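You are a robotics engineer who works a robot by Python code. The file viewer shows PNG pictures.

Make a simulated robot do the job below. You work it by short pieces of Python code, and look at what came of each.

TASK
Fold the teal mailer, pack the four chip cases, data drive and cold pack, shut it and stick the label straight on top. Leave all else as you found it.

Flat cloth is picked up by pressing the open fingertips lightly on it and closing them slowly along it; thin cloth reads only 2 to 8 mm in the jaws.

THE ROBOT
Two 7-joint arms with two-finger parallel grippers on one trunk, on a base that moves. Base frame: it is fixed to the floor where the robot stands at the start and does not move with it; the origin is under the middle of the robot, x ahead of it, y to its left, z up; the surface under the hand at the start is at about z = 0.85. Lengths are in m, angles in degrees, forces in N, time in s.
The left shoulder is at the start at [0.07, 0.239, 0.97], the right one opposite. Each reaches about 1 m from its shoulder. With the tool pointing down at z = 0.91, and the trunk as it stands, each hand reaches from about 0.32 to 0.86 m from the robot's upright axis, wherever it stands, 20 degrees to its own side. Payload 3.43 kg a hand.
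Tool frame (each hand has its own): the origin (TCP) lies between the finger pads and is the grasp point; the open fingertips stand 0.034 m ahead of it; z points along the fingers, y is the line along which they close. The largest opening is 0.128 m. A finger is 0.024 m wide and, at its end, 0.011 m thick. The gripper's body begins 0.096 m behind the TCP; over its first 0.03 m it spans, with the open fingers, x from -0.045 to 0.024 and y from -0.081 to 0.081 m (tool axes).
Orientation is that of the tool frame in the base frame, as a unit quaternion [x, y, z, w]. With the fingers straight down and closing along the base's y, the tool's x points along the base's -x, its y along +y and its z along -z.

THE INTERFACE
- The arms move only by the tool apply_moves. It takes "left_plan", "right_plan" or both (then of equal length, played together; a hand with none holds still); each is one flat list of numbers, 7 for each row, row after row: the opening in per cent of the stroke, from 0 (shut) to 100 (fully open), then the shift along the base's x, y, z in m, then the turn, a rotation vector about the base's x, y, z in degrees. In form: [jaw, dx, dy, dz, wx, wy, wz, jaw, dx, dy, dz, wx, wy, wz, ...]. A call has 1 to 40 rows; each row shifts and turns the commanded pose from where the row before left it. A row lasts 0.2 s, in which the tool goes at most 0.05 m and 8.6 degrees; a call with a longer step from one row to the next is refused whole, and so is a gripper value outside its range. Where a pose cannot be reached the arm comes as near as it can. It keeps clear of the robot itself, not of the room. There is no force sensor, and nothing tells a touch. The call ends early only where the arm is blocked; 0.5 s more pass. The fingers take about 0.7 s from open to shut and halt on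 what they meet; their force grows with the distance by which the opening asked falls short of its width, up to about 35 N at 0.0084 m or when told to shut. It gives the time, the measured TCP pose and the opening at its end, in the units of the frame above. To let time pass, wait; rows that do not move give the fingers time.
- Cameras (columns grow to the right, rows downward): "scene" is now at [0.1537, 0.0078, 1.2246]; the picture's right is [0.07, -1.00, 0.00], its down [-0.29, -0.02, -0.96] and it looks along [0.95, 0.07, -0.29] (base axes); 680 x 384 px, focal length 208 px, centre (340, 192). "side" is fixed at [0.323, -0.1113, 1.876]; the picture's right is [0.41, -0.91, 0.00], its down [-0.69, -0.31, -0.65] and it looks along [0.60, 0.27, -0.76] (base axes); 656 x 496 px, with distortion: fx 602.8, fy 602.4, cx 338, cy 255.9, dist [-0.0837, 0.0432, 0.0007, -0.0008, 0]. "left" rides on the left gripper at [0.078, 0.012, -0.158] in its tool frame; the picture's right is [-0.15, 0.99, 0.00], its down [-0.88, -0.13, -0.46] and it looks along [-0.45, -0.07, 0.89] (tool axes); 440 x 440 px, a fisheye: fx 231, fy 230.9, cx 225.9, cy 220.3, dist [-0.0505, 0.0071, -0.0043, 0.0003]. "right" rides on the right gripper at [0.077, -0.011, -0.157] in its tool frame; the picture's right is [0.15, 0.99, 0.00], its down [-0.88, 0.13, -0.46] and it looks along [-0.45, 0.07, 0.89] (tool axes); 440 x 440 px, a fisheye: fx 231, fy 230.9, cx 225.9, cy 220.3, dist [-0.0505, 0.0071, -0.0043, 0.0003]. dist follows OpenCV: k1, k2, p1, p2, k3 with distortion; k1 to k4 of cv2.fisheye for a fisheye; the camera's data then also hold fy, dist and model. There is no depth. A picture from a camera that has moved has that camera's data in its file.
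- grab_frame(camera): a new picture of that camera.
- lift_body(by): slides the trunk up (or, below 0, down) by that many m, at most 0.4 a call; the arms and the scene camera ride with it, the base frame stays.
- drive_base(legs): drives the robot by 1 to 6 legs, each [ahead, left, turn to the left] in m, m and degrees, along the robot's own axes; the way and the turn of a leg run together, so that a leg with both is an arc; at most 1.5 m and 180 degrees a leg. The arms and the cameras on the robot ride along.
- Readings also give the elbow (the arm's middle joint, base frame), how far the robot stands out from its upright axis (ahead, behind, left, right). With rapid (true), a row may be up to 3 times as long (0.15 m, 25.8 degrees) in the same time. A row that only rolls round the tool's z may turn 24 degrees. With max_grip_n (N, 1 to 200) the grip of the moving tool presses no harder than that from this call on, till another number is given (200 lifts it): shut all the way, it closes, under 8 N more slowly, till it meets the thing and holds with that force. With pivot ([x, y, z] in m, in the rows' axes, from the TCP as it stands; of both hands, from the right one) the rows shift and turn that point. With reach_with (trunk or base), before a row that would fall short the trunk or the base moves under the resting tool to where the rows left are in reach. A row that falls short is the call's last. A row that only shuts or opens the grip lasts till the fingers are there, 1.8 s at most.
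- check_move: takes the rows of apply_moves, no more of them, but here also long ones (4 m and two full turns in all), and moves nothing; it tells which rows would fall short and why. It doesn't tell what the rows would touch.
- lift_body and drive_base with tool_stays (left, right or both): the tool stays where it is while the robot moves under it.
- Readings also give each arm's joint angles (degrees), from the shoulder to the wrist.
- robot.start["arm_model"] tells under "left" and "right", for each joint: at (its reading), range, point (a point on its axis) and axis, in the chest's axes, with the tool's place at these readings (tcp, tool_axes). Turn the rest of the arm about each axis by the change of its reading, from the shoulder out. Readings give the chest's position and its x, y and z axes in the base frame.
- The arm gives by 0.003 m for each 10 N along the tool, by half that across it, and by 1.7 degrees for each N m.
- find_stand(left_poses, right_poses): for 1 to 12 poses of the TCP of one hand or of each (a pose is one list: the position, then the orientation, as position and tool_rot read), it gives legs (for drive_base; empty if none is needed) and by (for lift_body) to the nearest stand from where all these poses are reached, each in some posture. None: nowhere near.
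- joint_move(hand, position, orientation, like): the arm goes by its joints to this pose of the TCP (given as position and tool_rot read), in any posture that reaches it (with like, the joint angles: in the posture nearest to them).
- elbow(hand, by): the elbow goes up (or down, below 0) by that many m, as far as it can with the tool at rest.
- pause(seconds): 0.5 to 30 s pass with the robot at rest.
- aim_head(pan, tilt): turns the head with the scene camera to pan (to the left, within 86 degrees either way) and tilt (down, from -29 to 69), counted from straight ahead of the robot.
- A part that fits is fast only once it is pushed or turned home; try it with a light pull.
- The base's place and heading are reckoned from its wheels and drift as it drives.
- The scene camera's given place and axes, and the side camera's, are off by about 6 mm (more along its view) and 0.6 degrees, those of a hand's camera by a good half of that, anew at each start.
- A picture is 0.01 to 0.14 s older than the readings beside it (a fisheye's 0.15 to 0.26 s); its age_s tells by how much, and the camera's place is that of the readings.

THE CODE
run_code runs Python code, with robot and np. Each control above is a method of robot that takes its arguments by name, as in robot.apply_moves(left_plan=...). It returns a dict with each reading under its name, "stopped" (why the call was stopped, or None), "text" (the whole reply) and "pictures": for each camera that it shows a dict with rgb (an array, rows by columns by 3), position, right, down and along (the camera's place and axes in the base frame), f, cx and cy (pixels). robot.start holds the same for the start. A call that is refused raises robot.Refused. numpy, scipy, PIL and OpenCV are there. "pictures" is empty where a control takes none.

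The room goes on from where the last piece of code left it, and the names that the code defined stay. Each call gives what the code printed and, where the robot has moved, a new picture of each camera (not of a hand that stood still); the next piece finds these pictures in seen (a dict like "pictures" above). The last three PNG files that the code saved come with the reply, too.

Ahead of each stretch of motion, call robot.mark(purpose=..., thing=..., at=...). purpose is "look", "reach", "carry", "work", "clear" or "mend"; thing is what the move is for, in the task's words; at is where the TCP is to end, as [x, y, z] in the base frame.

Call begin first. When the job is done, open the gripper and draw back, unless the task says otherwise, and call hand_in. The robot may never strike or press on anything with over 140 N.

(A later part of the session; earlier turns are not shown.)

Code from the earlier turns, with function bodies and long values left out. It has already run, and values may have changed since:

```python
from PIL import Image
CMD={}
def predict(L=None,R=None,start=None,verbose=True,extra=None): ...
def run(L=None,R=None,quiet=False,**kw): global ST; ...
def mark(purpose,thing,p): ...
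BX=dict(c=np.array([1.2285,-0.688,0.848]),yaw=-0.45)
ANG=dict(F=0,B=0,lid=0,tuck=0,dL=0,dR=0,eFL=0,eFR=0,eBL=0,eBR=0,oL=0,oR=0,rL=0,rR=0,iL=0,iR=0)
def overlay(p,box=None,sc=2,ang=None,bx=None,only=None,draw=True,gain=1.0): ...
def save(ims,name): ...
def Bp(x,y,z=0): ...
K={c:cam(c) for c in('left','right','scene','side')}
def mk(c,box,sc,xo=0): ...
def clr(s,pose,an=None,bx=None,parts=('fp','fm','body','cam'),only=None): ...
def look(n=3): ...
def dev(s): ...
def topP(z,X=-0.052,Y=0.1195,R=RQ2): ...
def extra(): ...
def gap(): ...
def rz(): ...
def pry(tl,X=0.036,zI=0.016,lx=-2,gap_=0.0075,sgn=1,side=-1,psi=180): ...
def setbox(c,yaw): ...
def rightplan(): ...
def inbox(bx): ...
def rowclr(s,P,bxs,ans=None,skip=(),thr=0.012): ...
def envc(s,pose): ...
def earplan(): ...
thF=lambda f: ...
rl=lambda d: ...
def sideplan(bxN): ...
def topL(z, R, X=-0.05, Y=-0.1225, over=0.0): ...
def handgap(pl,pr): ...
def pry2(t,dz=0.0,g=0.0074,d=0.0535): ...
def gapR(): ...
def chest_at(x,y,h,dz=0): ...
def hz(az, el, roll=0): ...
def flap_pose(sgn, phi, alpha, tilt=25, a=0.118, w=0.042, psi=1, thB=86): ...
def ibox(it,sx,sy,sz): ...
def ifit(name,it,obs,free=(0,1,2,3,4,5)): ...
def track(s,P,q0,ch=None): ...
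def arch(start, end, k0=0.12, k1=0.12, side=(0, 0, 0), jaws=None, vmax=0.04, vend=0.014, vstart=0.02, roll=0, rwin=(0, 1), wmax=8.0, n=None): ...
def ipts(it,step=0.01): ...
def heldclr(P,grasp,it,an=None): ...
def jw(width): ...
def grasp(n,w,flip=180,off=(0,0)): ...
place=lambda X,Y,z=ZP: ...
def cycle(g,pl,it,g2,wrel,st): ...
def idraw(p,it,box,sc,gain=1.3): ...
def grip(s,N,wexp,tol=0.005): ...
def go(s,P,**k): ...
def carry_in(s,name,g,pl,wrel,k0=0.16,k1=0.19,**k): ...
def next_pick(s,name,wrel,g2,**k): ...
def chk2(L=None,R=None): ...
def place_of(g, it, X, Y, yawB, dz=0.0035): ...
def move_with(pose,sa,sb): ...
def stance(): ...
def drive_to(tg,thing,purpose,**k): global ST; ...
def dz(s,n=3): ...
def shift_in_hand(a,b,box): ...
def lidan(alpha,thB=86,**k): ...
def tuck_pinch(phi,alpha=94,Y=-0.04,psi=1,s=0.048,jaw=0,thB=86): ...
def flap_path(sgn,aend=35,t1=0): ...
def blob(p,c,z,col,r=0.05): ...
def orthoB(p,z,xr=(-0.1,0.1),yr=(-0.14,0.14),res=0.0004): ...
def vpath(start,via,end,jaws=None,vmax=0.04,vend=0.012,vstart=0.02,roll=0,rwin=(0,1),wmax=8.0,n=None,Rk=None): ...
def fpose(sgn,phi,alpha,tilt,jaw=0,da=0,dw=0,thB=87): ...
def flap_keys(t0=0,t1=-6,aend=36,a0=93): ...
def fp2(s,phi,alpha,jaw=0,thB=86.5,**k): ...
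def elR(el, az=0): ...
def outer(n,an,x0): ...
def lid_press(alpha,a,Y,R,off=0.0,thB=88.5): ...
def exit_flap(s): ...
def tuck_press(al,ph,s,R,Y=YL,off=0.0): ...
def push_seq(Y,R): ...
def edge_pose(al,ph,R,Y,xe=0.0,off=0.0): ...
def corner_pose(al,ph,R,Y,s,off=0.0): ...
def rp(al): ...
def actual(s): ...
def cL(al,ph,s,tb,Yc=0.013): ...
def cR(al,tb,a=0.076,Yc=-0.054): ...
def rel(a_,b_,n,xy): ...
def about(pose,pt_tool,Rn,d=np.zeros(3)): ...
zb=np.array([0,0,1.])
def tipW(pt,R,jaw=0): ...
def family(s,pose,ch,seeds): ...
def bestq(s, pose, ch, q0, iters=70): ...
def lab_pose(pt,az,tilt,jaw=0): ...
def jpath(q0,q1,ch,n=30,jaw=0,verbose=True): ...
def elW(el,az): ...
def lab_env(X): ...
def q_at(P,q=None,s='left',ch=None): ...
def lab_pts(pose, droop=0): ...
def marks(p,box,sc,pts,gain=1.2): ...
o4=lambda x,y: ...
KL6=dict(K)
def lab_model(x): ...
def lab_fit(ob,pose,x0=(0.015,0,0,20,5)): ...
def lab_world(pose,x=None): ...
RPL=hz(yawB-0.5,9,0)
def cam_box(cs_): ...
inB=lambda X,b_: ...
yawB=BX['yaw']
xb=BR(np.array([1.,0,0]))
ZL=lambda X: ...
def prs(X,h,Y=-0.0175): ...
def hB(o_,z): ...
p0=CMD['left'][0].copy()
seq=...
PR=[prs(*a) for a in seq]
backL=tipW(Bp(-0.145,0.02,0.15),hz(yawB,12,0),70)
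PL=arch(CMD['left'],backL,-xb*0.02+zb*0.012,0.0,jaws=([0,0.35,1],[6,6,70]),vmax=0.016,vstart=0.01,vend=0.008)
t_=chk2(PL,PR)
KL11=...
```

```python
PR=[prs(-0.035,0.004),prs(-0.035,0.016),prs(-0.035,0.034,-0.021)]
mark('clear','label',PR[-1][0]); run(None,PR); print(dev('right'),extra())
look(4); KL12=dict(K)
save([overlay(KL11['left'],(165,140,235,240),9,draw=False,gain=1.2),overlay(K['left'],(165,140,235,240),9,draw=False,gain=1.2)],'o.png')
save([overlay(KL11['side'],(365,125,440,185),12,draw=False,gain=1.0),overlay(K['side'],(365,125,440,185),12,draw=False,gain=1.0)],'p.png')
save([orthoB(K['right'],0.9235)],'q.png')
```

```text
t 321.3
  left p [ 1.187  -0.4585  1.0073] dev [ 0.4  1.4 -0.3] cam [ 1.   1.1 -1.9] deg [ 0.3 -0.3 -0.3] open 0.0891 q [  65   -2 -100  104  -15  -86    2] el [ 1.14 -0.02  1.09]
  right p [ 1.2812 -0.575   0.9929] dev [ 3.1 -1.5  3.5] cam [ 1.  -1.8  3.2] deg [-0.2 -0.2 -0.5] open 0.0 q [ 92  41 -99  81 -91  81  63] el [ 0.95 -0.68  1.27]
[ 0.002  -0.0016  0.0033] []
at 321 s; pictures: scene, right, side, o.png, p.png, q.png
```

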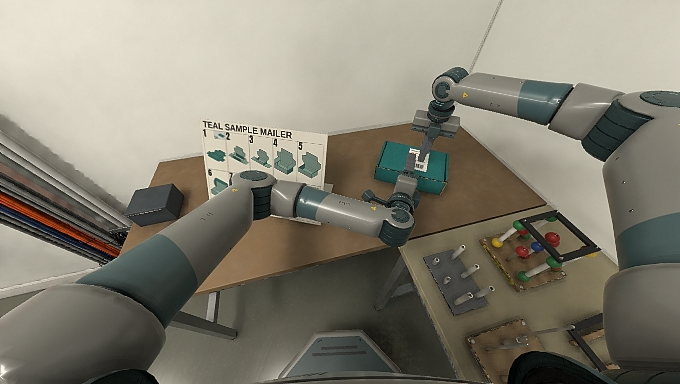

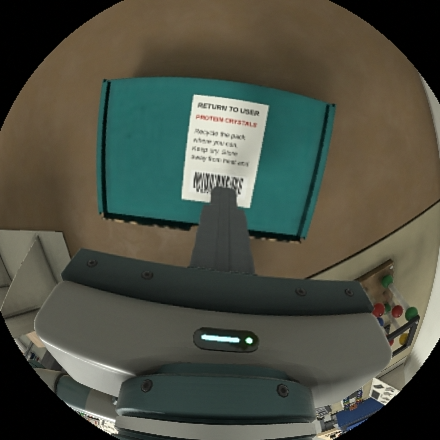

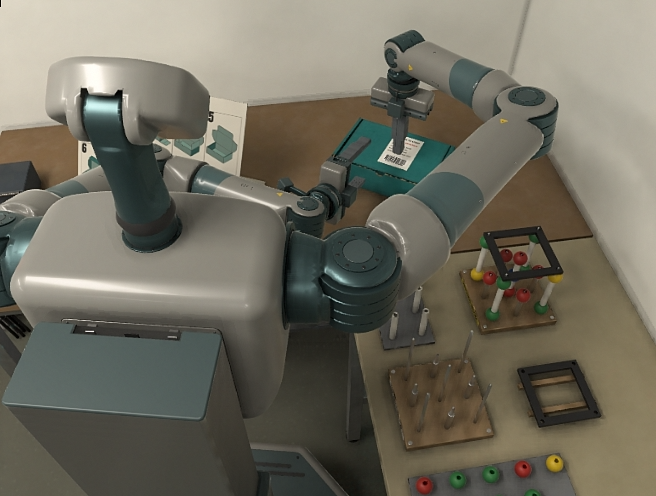

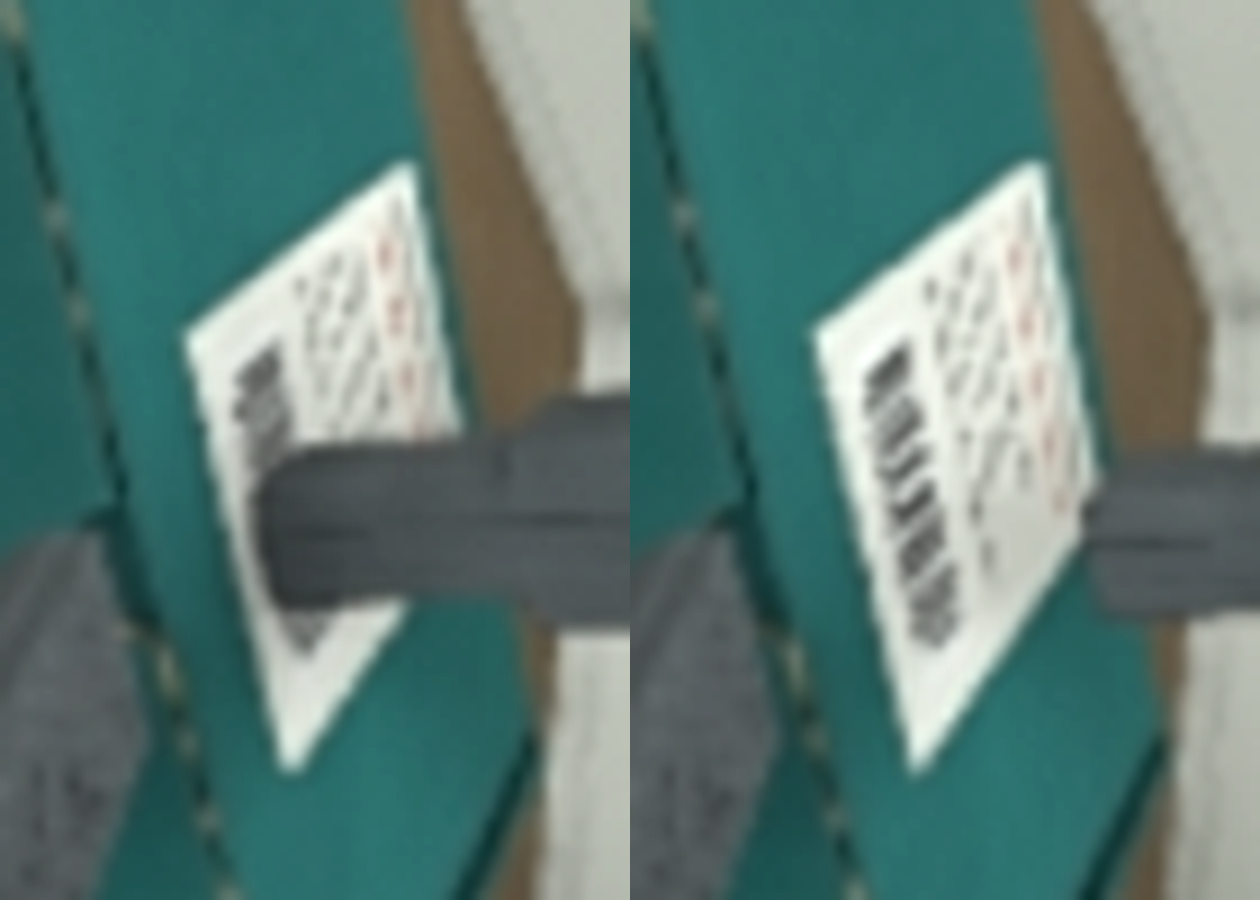

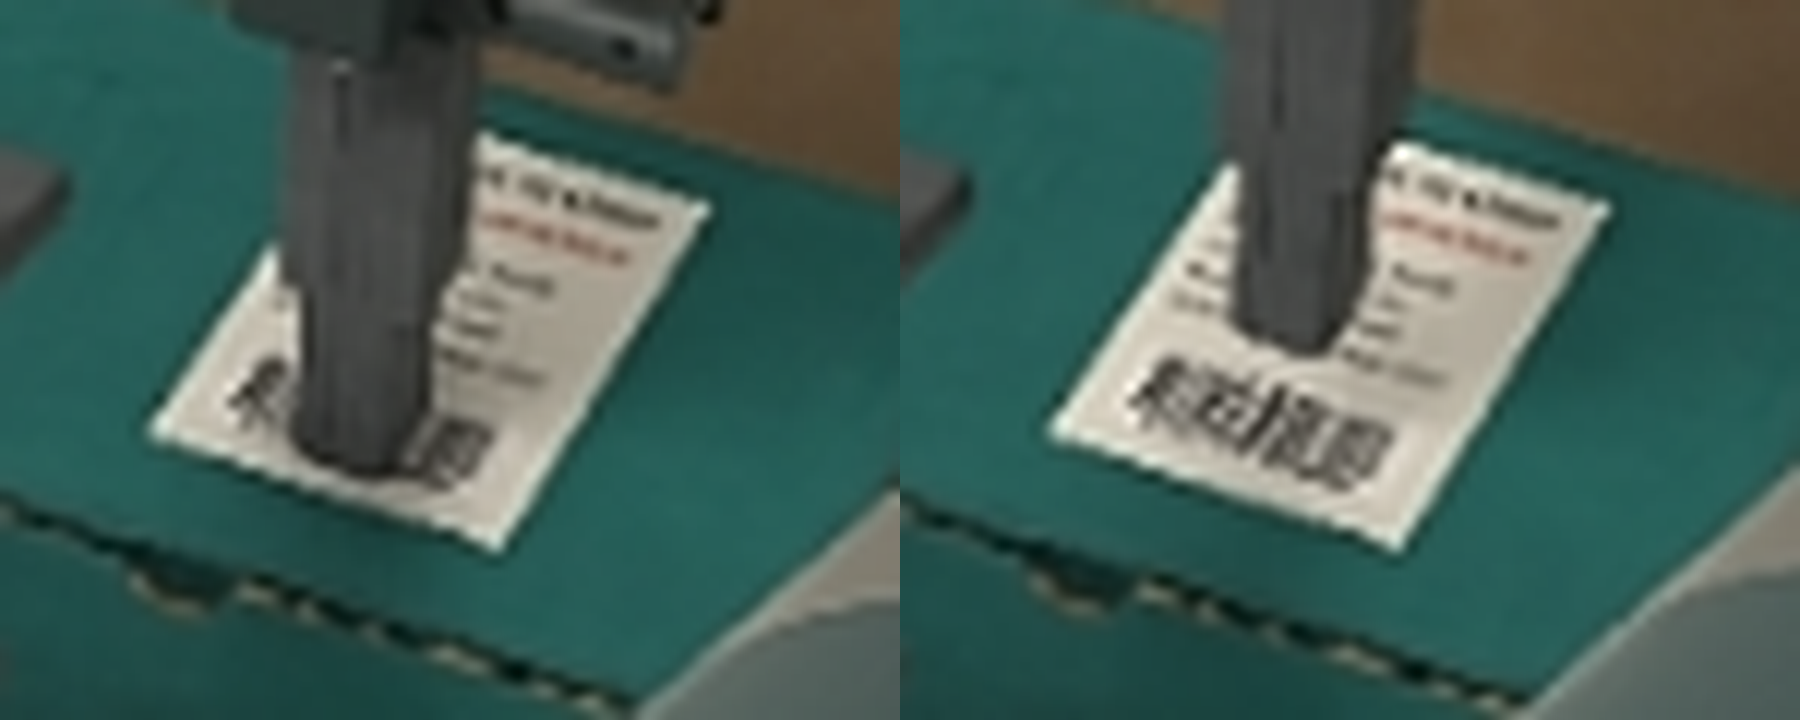

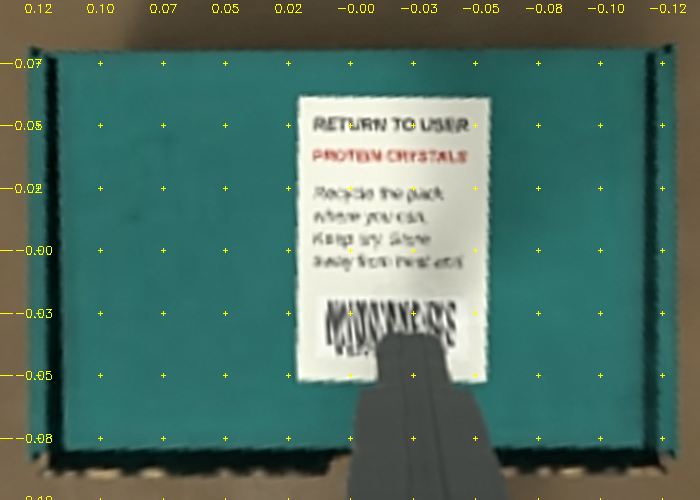

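```python
endR=tipW(Bp(-0.07,-0.15,0.27),elR(80),100); endL=tipW(Bp(-0.185,0.04,0.20),hz(yawB,18,0),100)
PR=arch(CMD['right'],endR,0.06,0.0,jaws=([0,0.15,0.9],[0,0,100]),vmax=0.04,vstart=0.025,vend=0.015)
PL=arch(CMD['left'],endL,0.0,0.0,jaws=([0,1],[70,100]),n=len(PR))
print(len(PL),len(PR),rowclr('right',PR,BX,ANG,thr=0.03),rowclr('left',PL,BX,ANG,thr=0.03)); predict(PL,PR); t_=chk2(PL,PR); print(t_)
if 'every row' in t_:
    mark('clear','teal mailer',endR[0]); run(PL,PR); print(extra())
    look(4)
    save([overlay(K['scene'],None,2.5,draw=False)],'r.png')
    save([overlay(K['side'],None,2,draw=False)],'s.png')
    save([overlay(K['right'],(40,60,300,280),3.6,draw=False,gain=1.1),overlay(K['left'],(80,100,280,310),3.8,draw=False,gain=1.2)],'t.png')
```

```text
7 7 [] []
rows 7 close: {}
  left q [ 69.   1. -94. 116.  -3. -94.  -4.] elbow [ 1.163 -0.009  1.117] ikerr 0.0
  right q [107.  59. -96.  99. -89.  93.  61.] elbow [ 0.829 -0.758  1.338] ikerr 0.0
every row is in reach
t 323.2
  left p [ 1.1651 -0.4218  1.0605] dev [-0.6 -0.6 -0.5] cam [-1.4 -0.4 -2. ] deg [ 0.3  0.  -0.2] open 0.1278 q [ 70   0 -95 116  -3 -95  -3] el [ 1.16 -0.01  1.12]
  right p [ 1.1772 -0.6586  1.1569] dev [ 3.1 -0.6  2.9] cam [ 2.7 -1.6  2.3] deg [ 0.1  0.1 -0.5] open 0.128 q [108  59 -96  99 -89  93  62] el [ 0.83 -0.75  1.34]
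[]
at 323 s; pictures: scene, right, left, side, r.png, s.png, t.png
```

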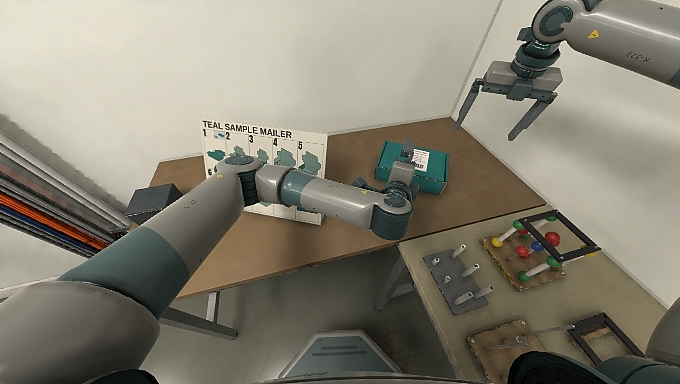

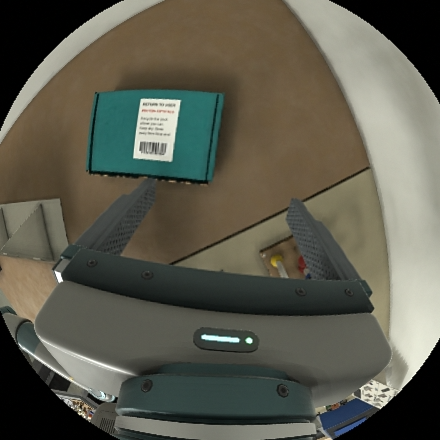

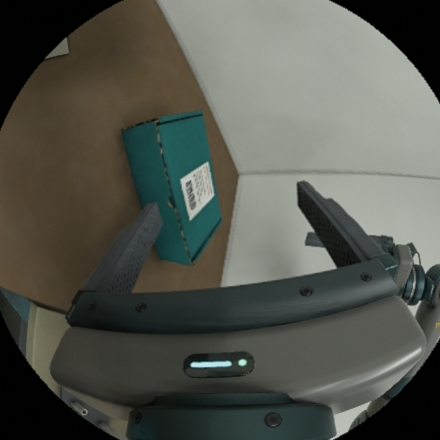

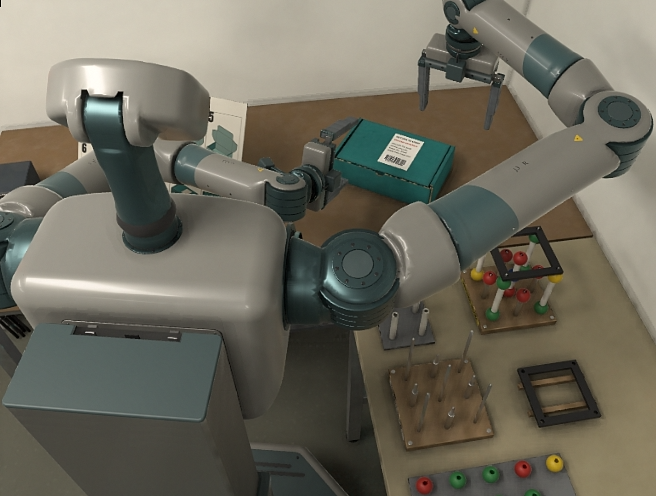

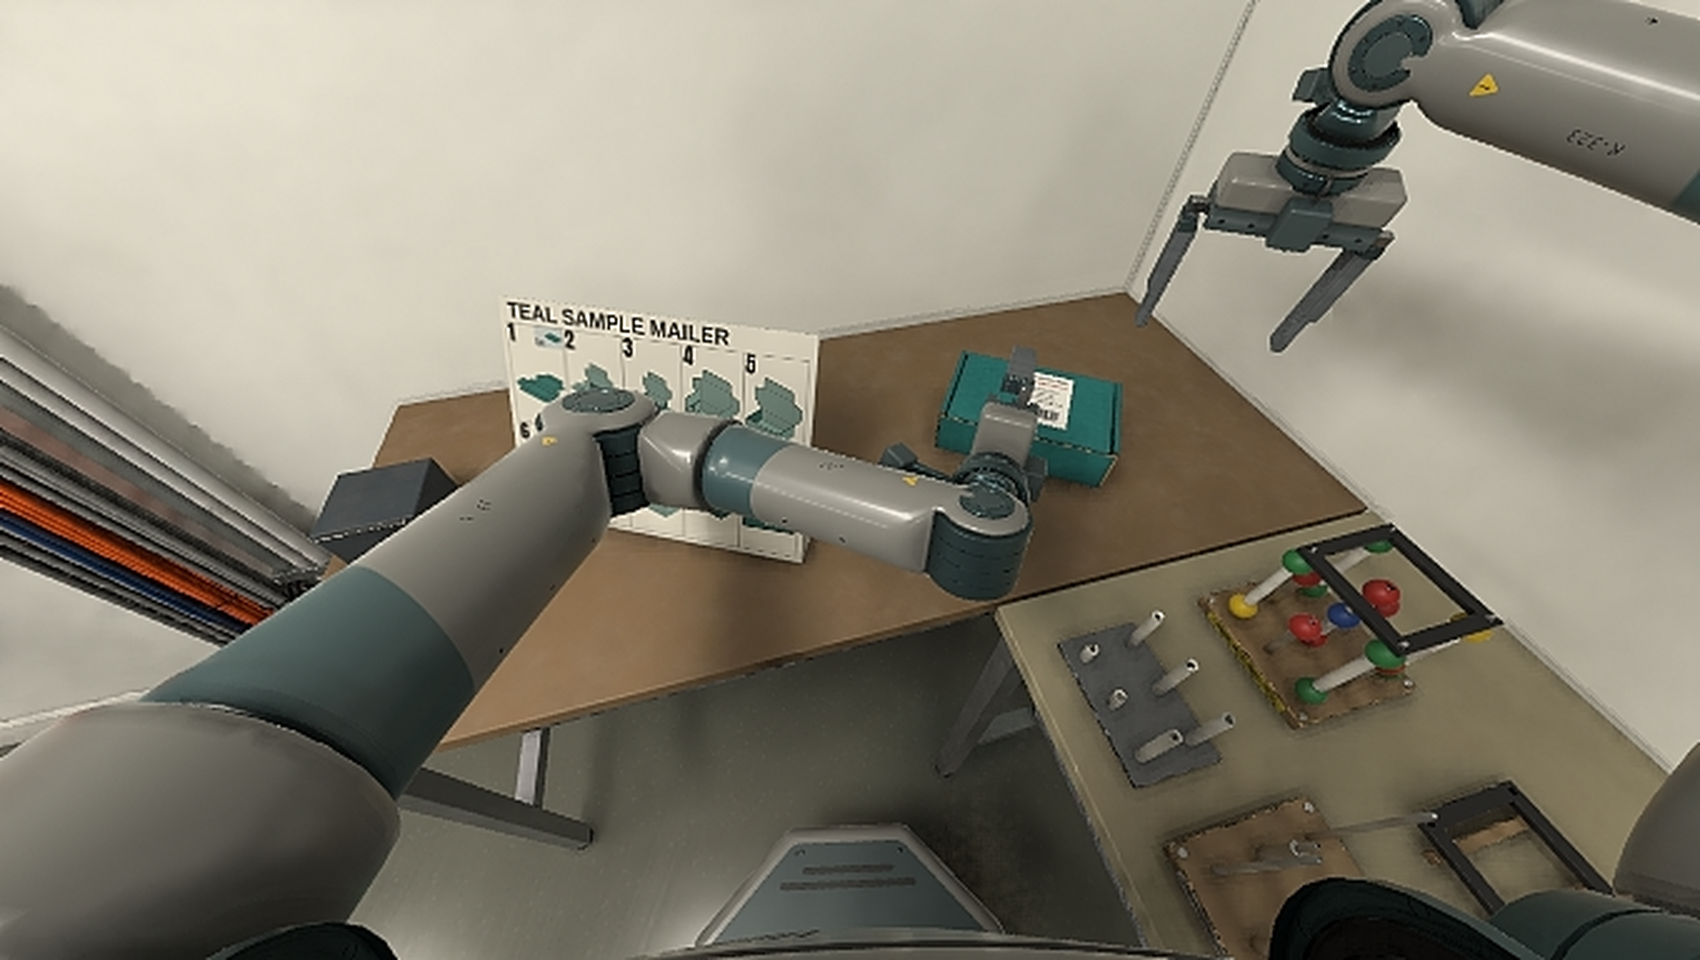

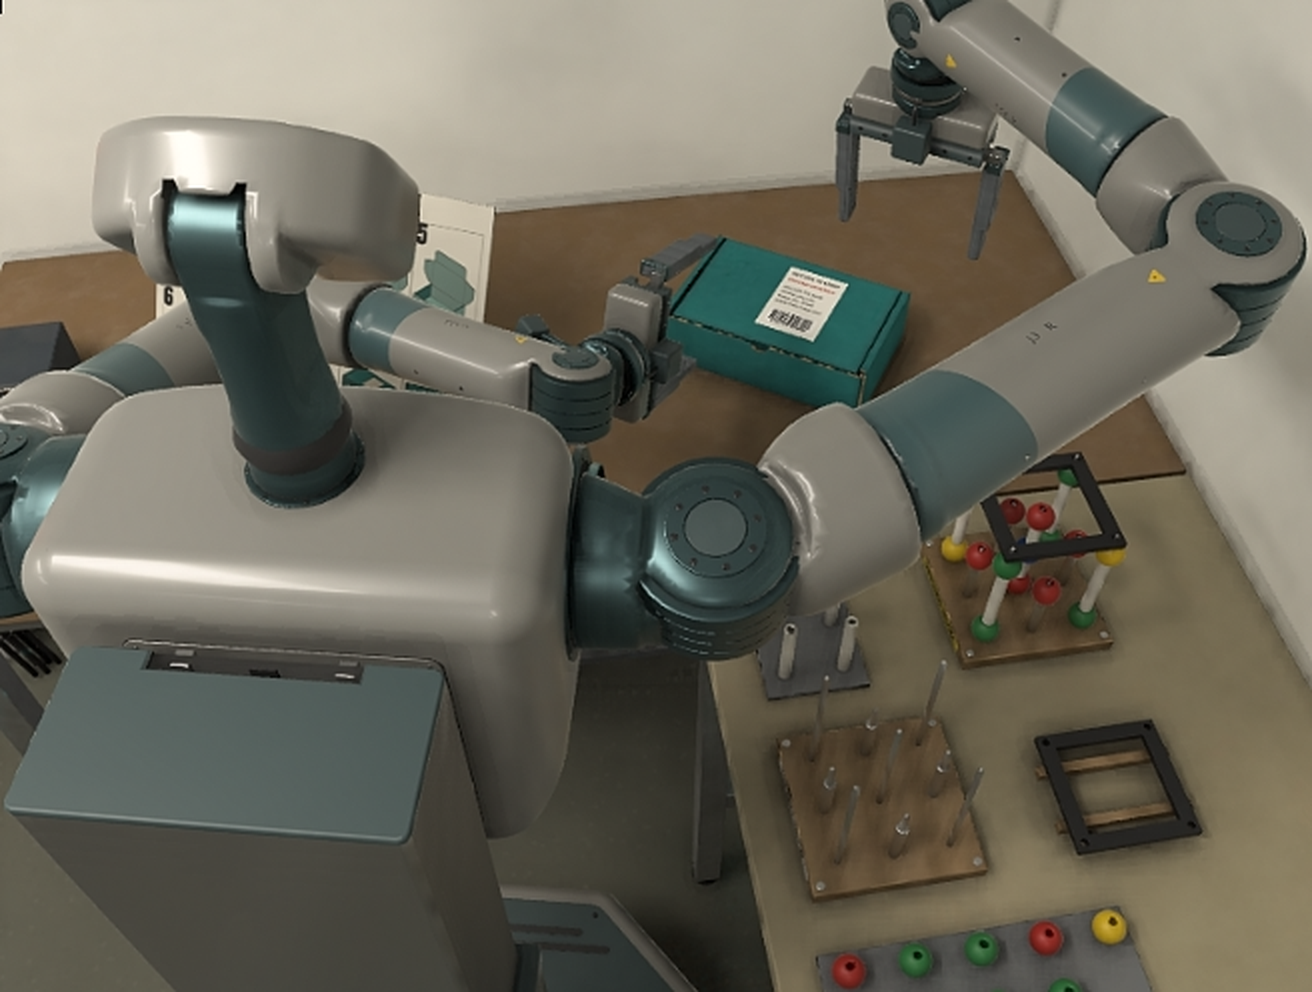

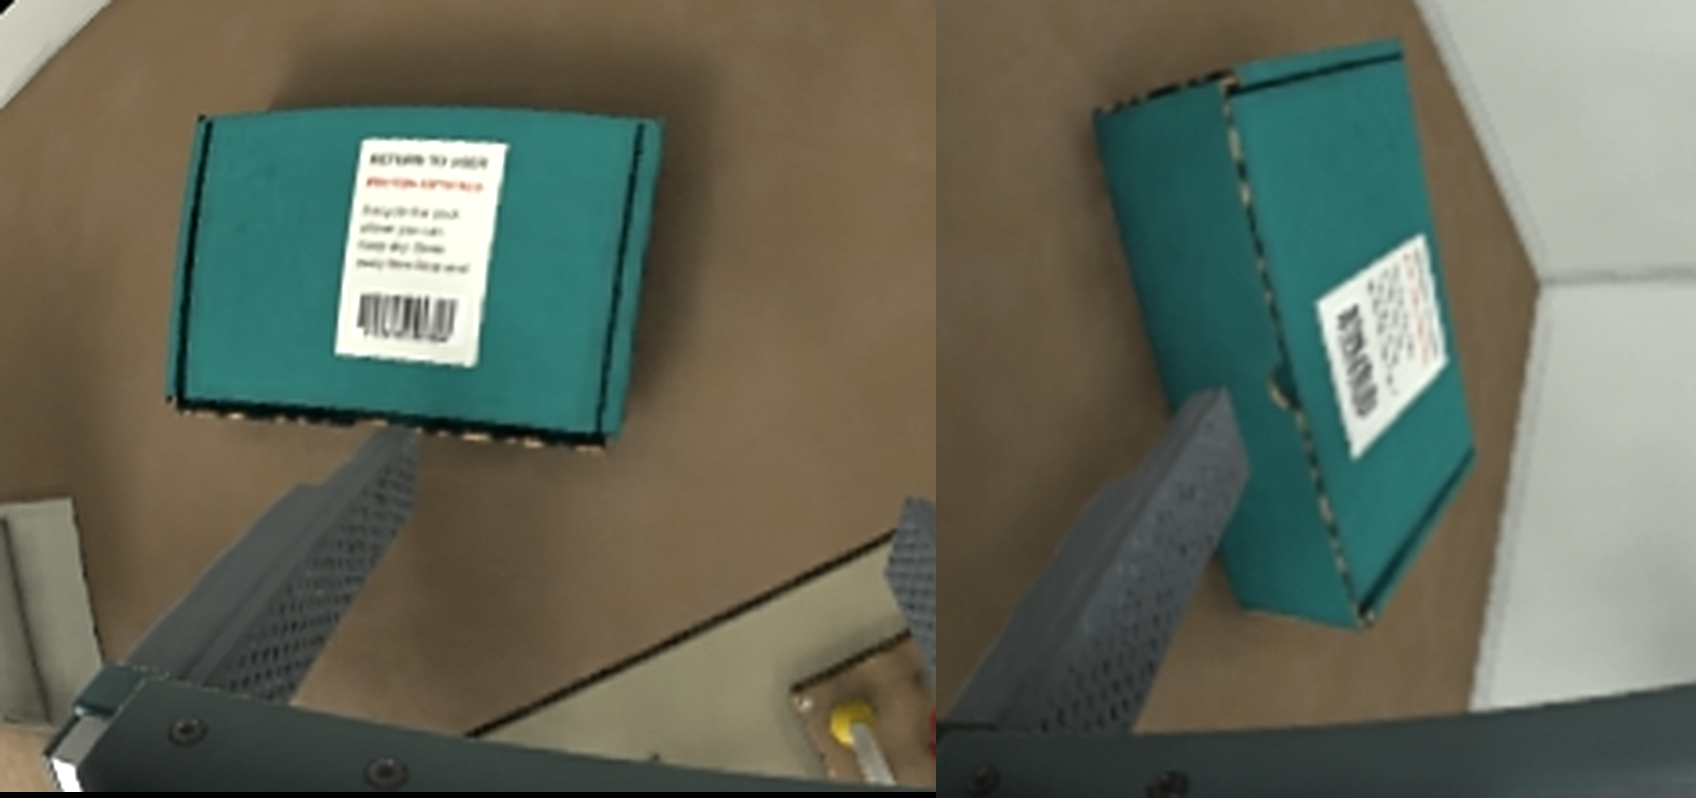

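```python
oR=mk('right',(40,60,300,280),3.6); z=0.9235
q={k:hB(oR(*v),z) for k,v in dict(BL=(363,139),BR=(509,143),FL=(335,353),FR=(476,368),lBL=(209,119),lBR=(641,124),lFL=(180,398),lFR=(601,434)).items()}
ang=lambda a,b:np.degrees(np.arctan2((a-b)[1],(a-b)[0]))
print('label sides %.1f %.1f  lid sides %.1f %.1f'%(ang(q['BL'],q['FL']),ang(q['BR'],q['FR']),ang(q['lBL'],q['lFL']),ang(q['lBR'],q['lFR'])))
print('label centre from lid centre',(np.mean([q[k] for k in('BL','BR','FL','FR')],0)-np.mean([q[k] for k in('lBL','lBR','lFL','lFR')],0)).round(4))
print('left hand to box',round(min(clr('left',CMD['left'],ANG,BX).values()),3),'right',round(min(clr('right',CMD['right'],ANG,BX).values()),3))
a=robot.start['pictures']['side']['rgb']
mix=(a.astype(float)*0.5+KL6['side']['rgb']*0.5).astype(np.uint8); mix2=(a.astype(float)*0.5+K['side']['rgb']*0.5).astype(np.uint8)
up=lambda im,b,s:np.array(Image.fromarray(im).crop(b).resize((int((b[2]-b[0])*s),int((b[3]-b[1])*s)),Image.LANCZOS))
save([up(mix2,(0,60,290,250),3.2),up(mix2,(340,210,656,496),2.8)],'u.png')
```

```text
label sides 0.4 -0.2  lid sides 1.3 0.9
label centre from lid centre [ 0.0055 -0.017   0.    ]
left hand to box 0.131 right 0.192
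at 323 s; pictures: u.png
```

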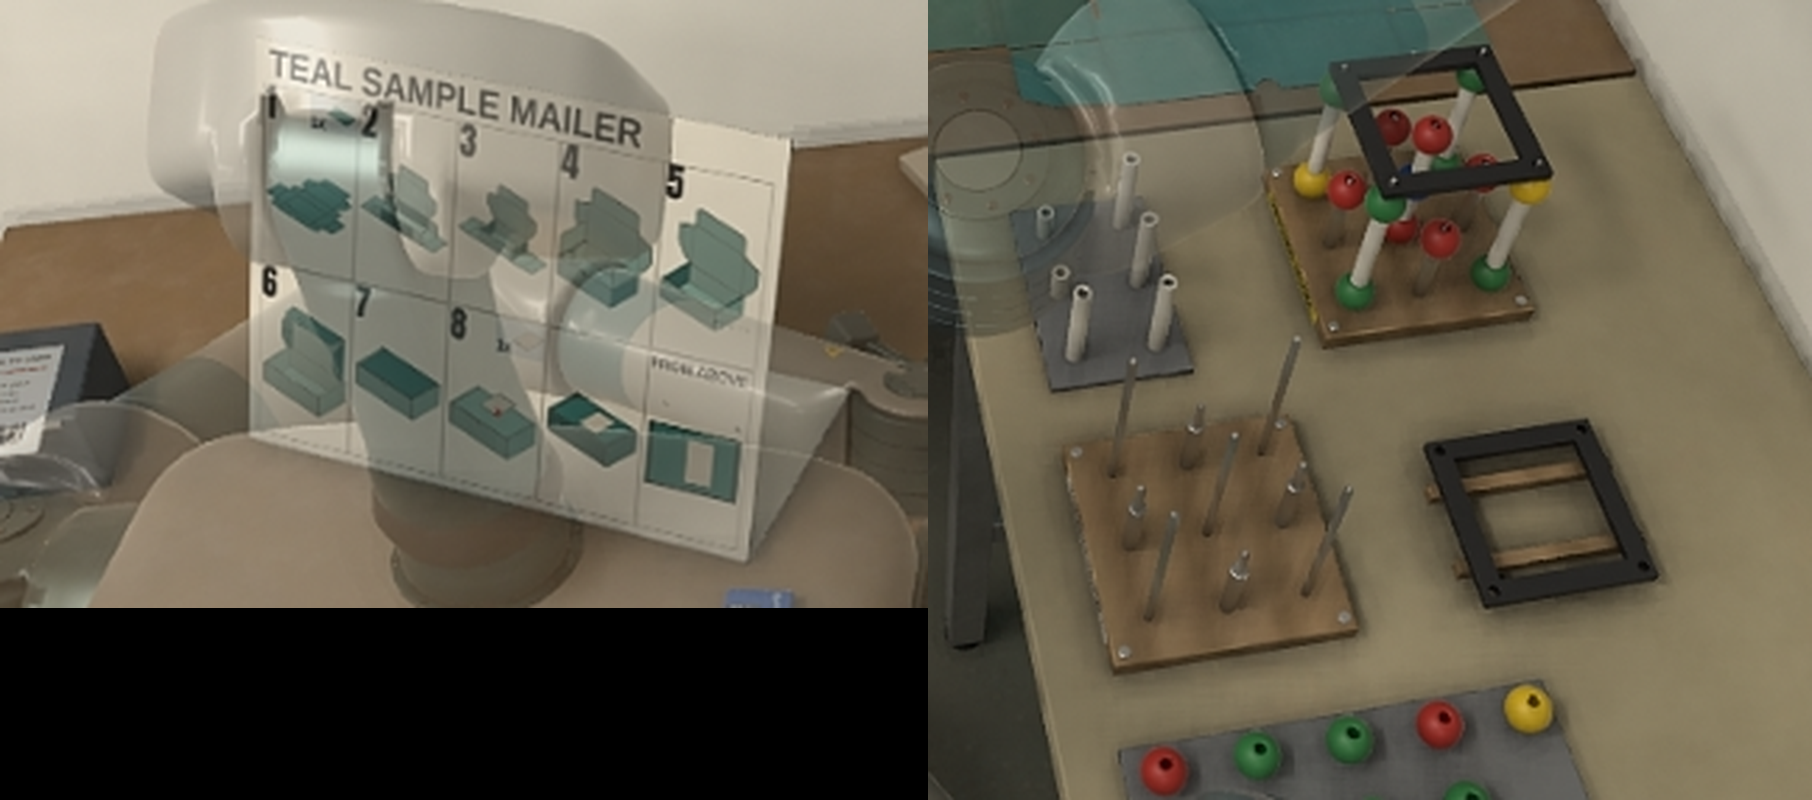

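Request:
hand_in()

```text
Handed in.
```

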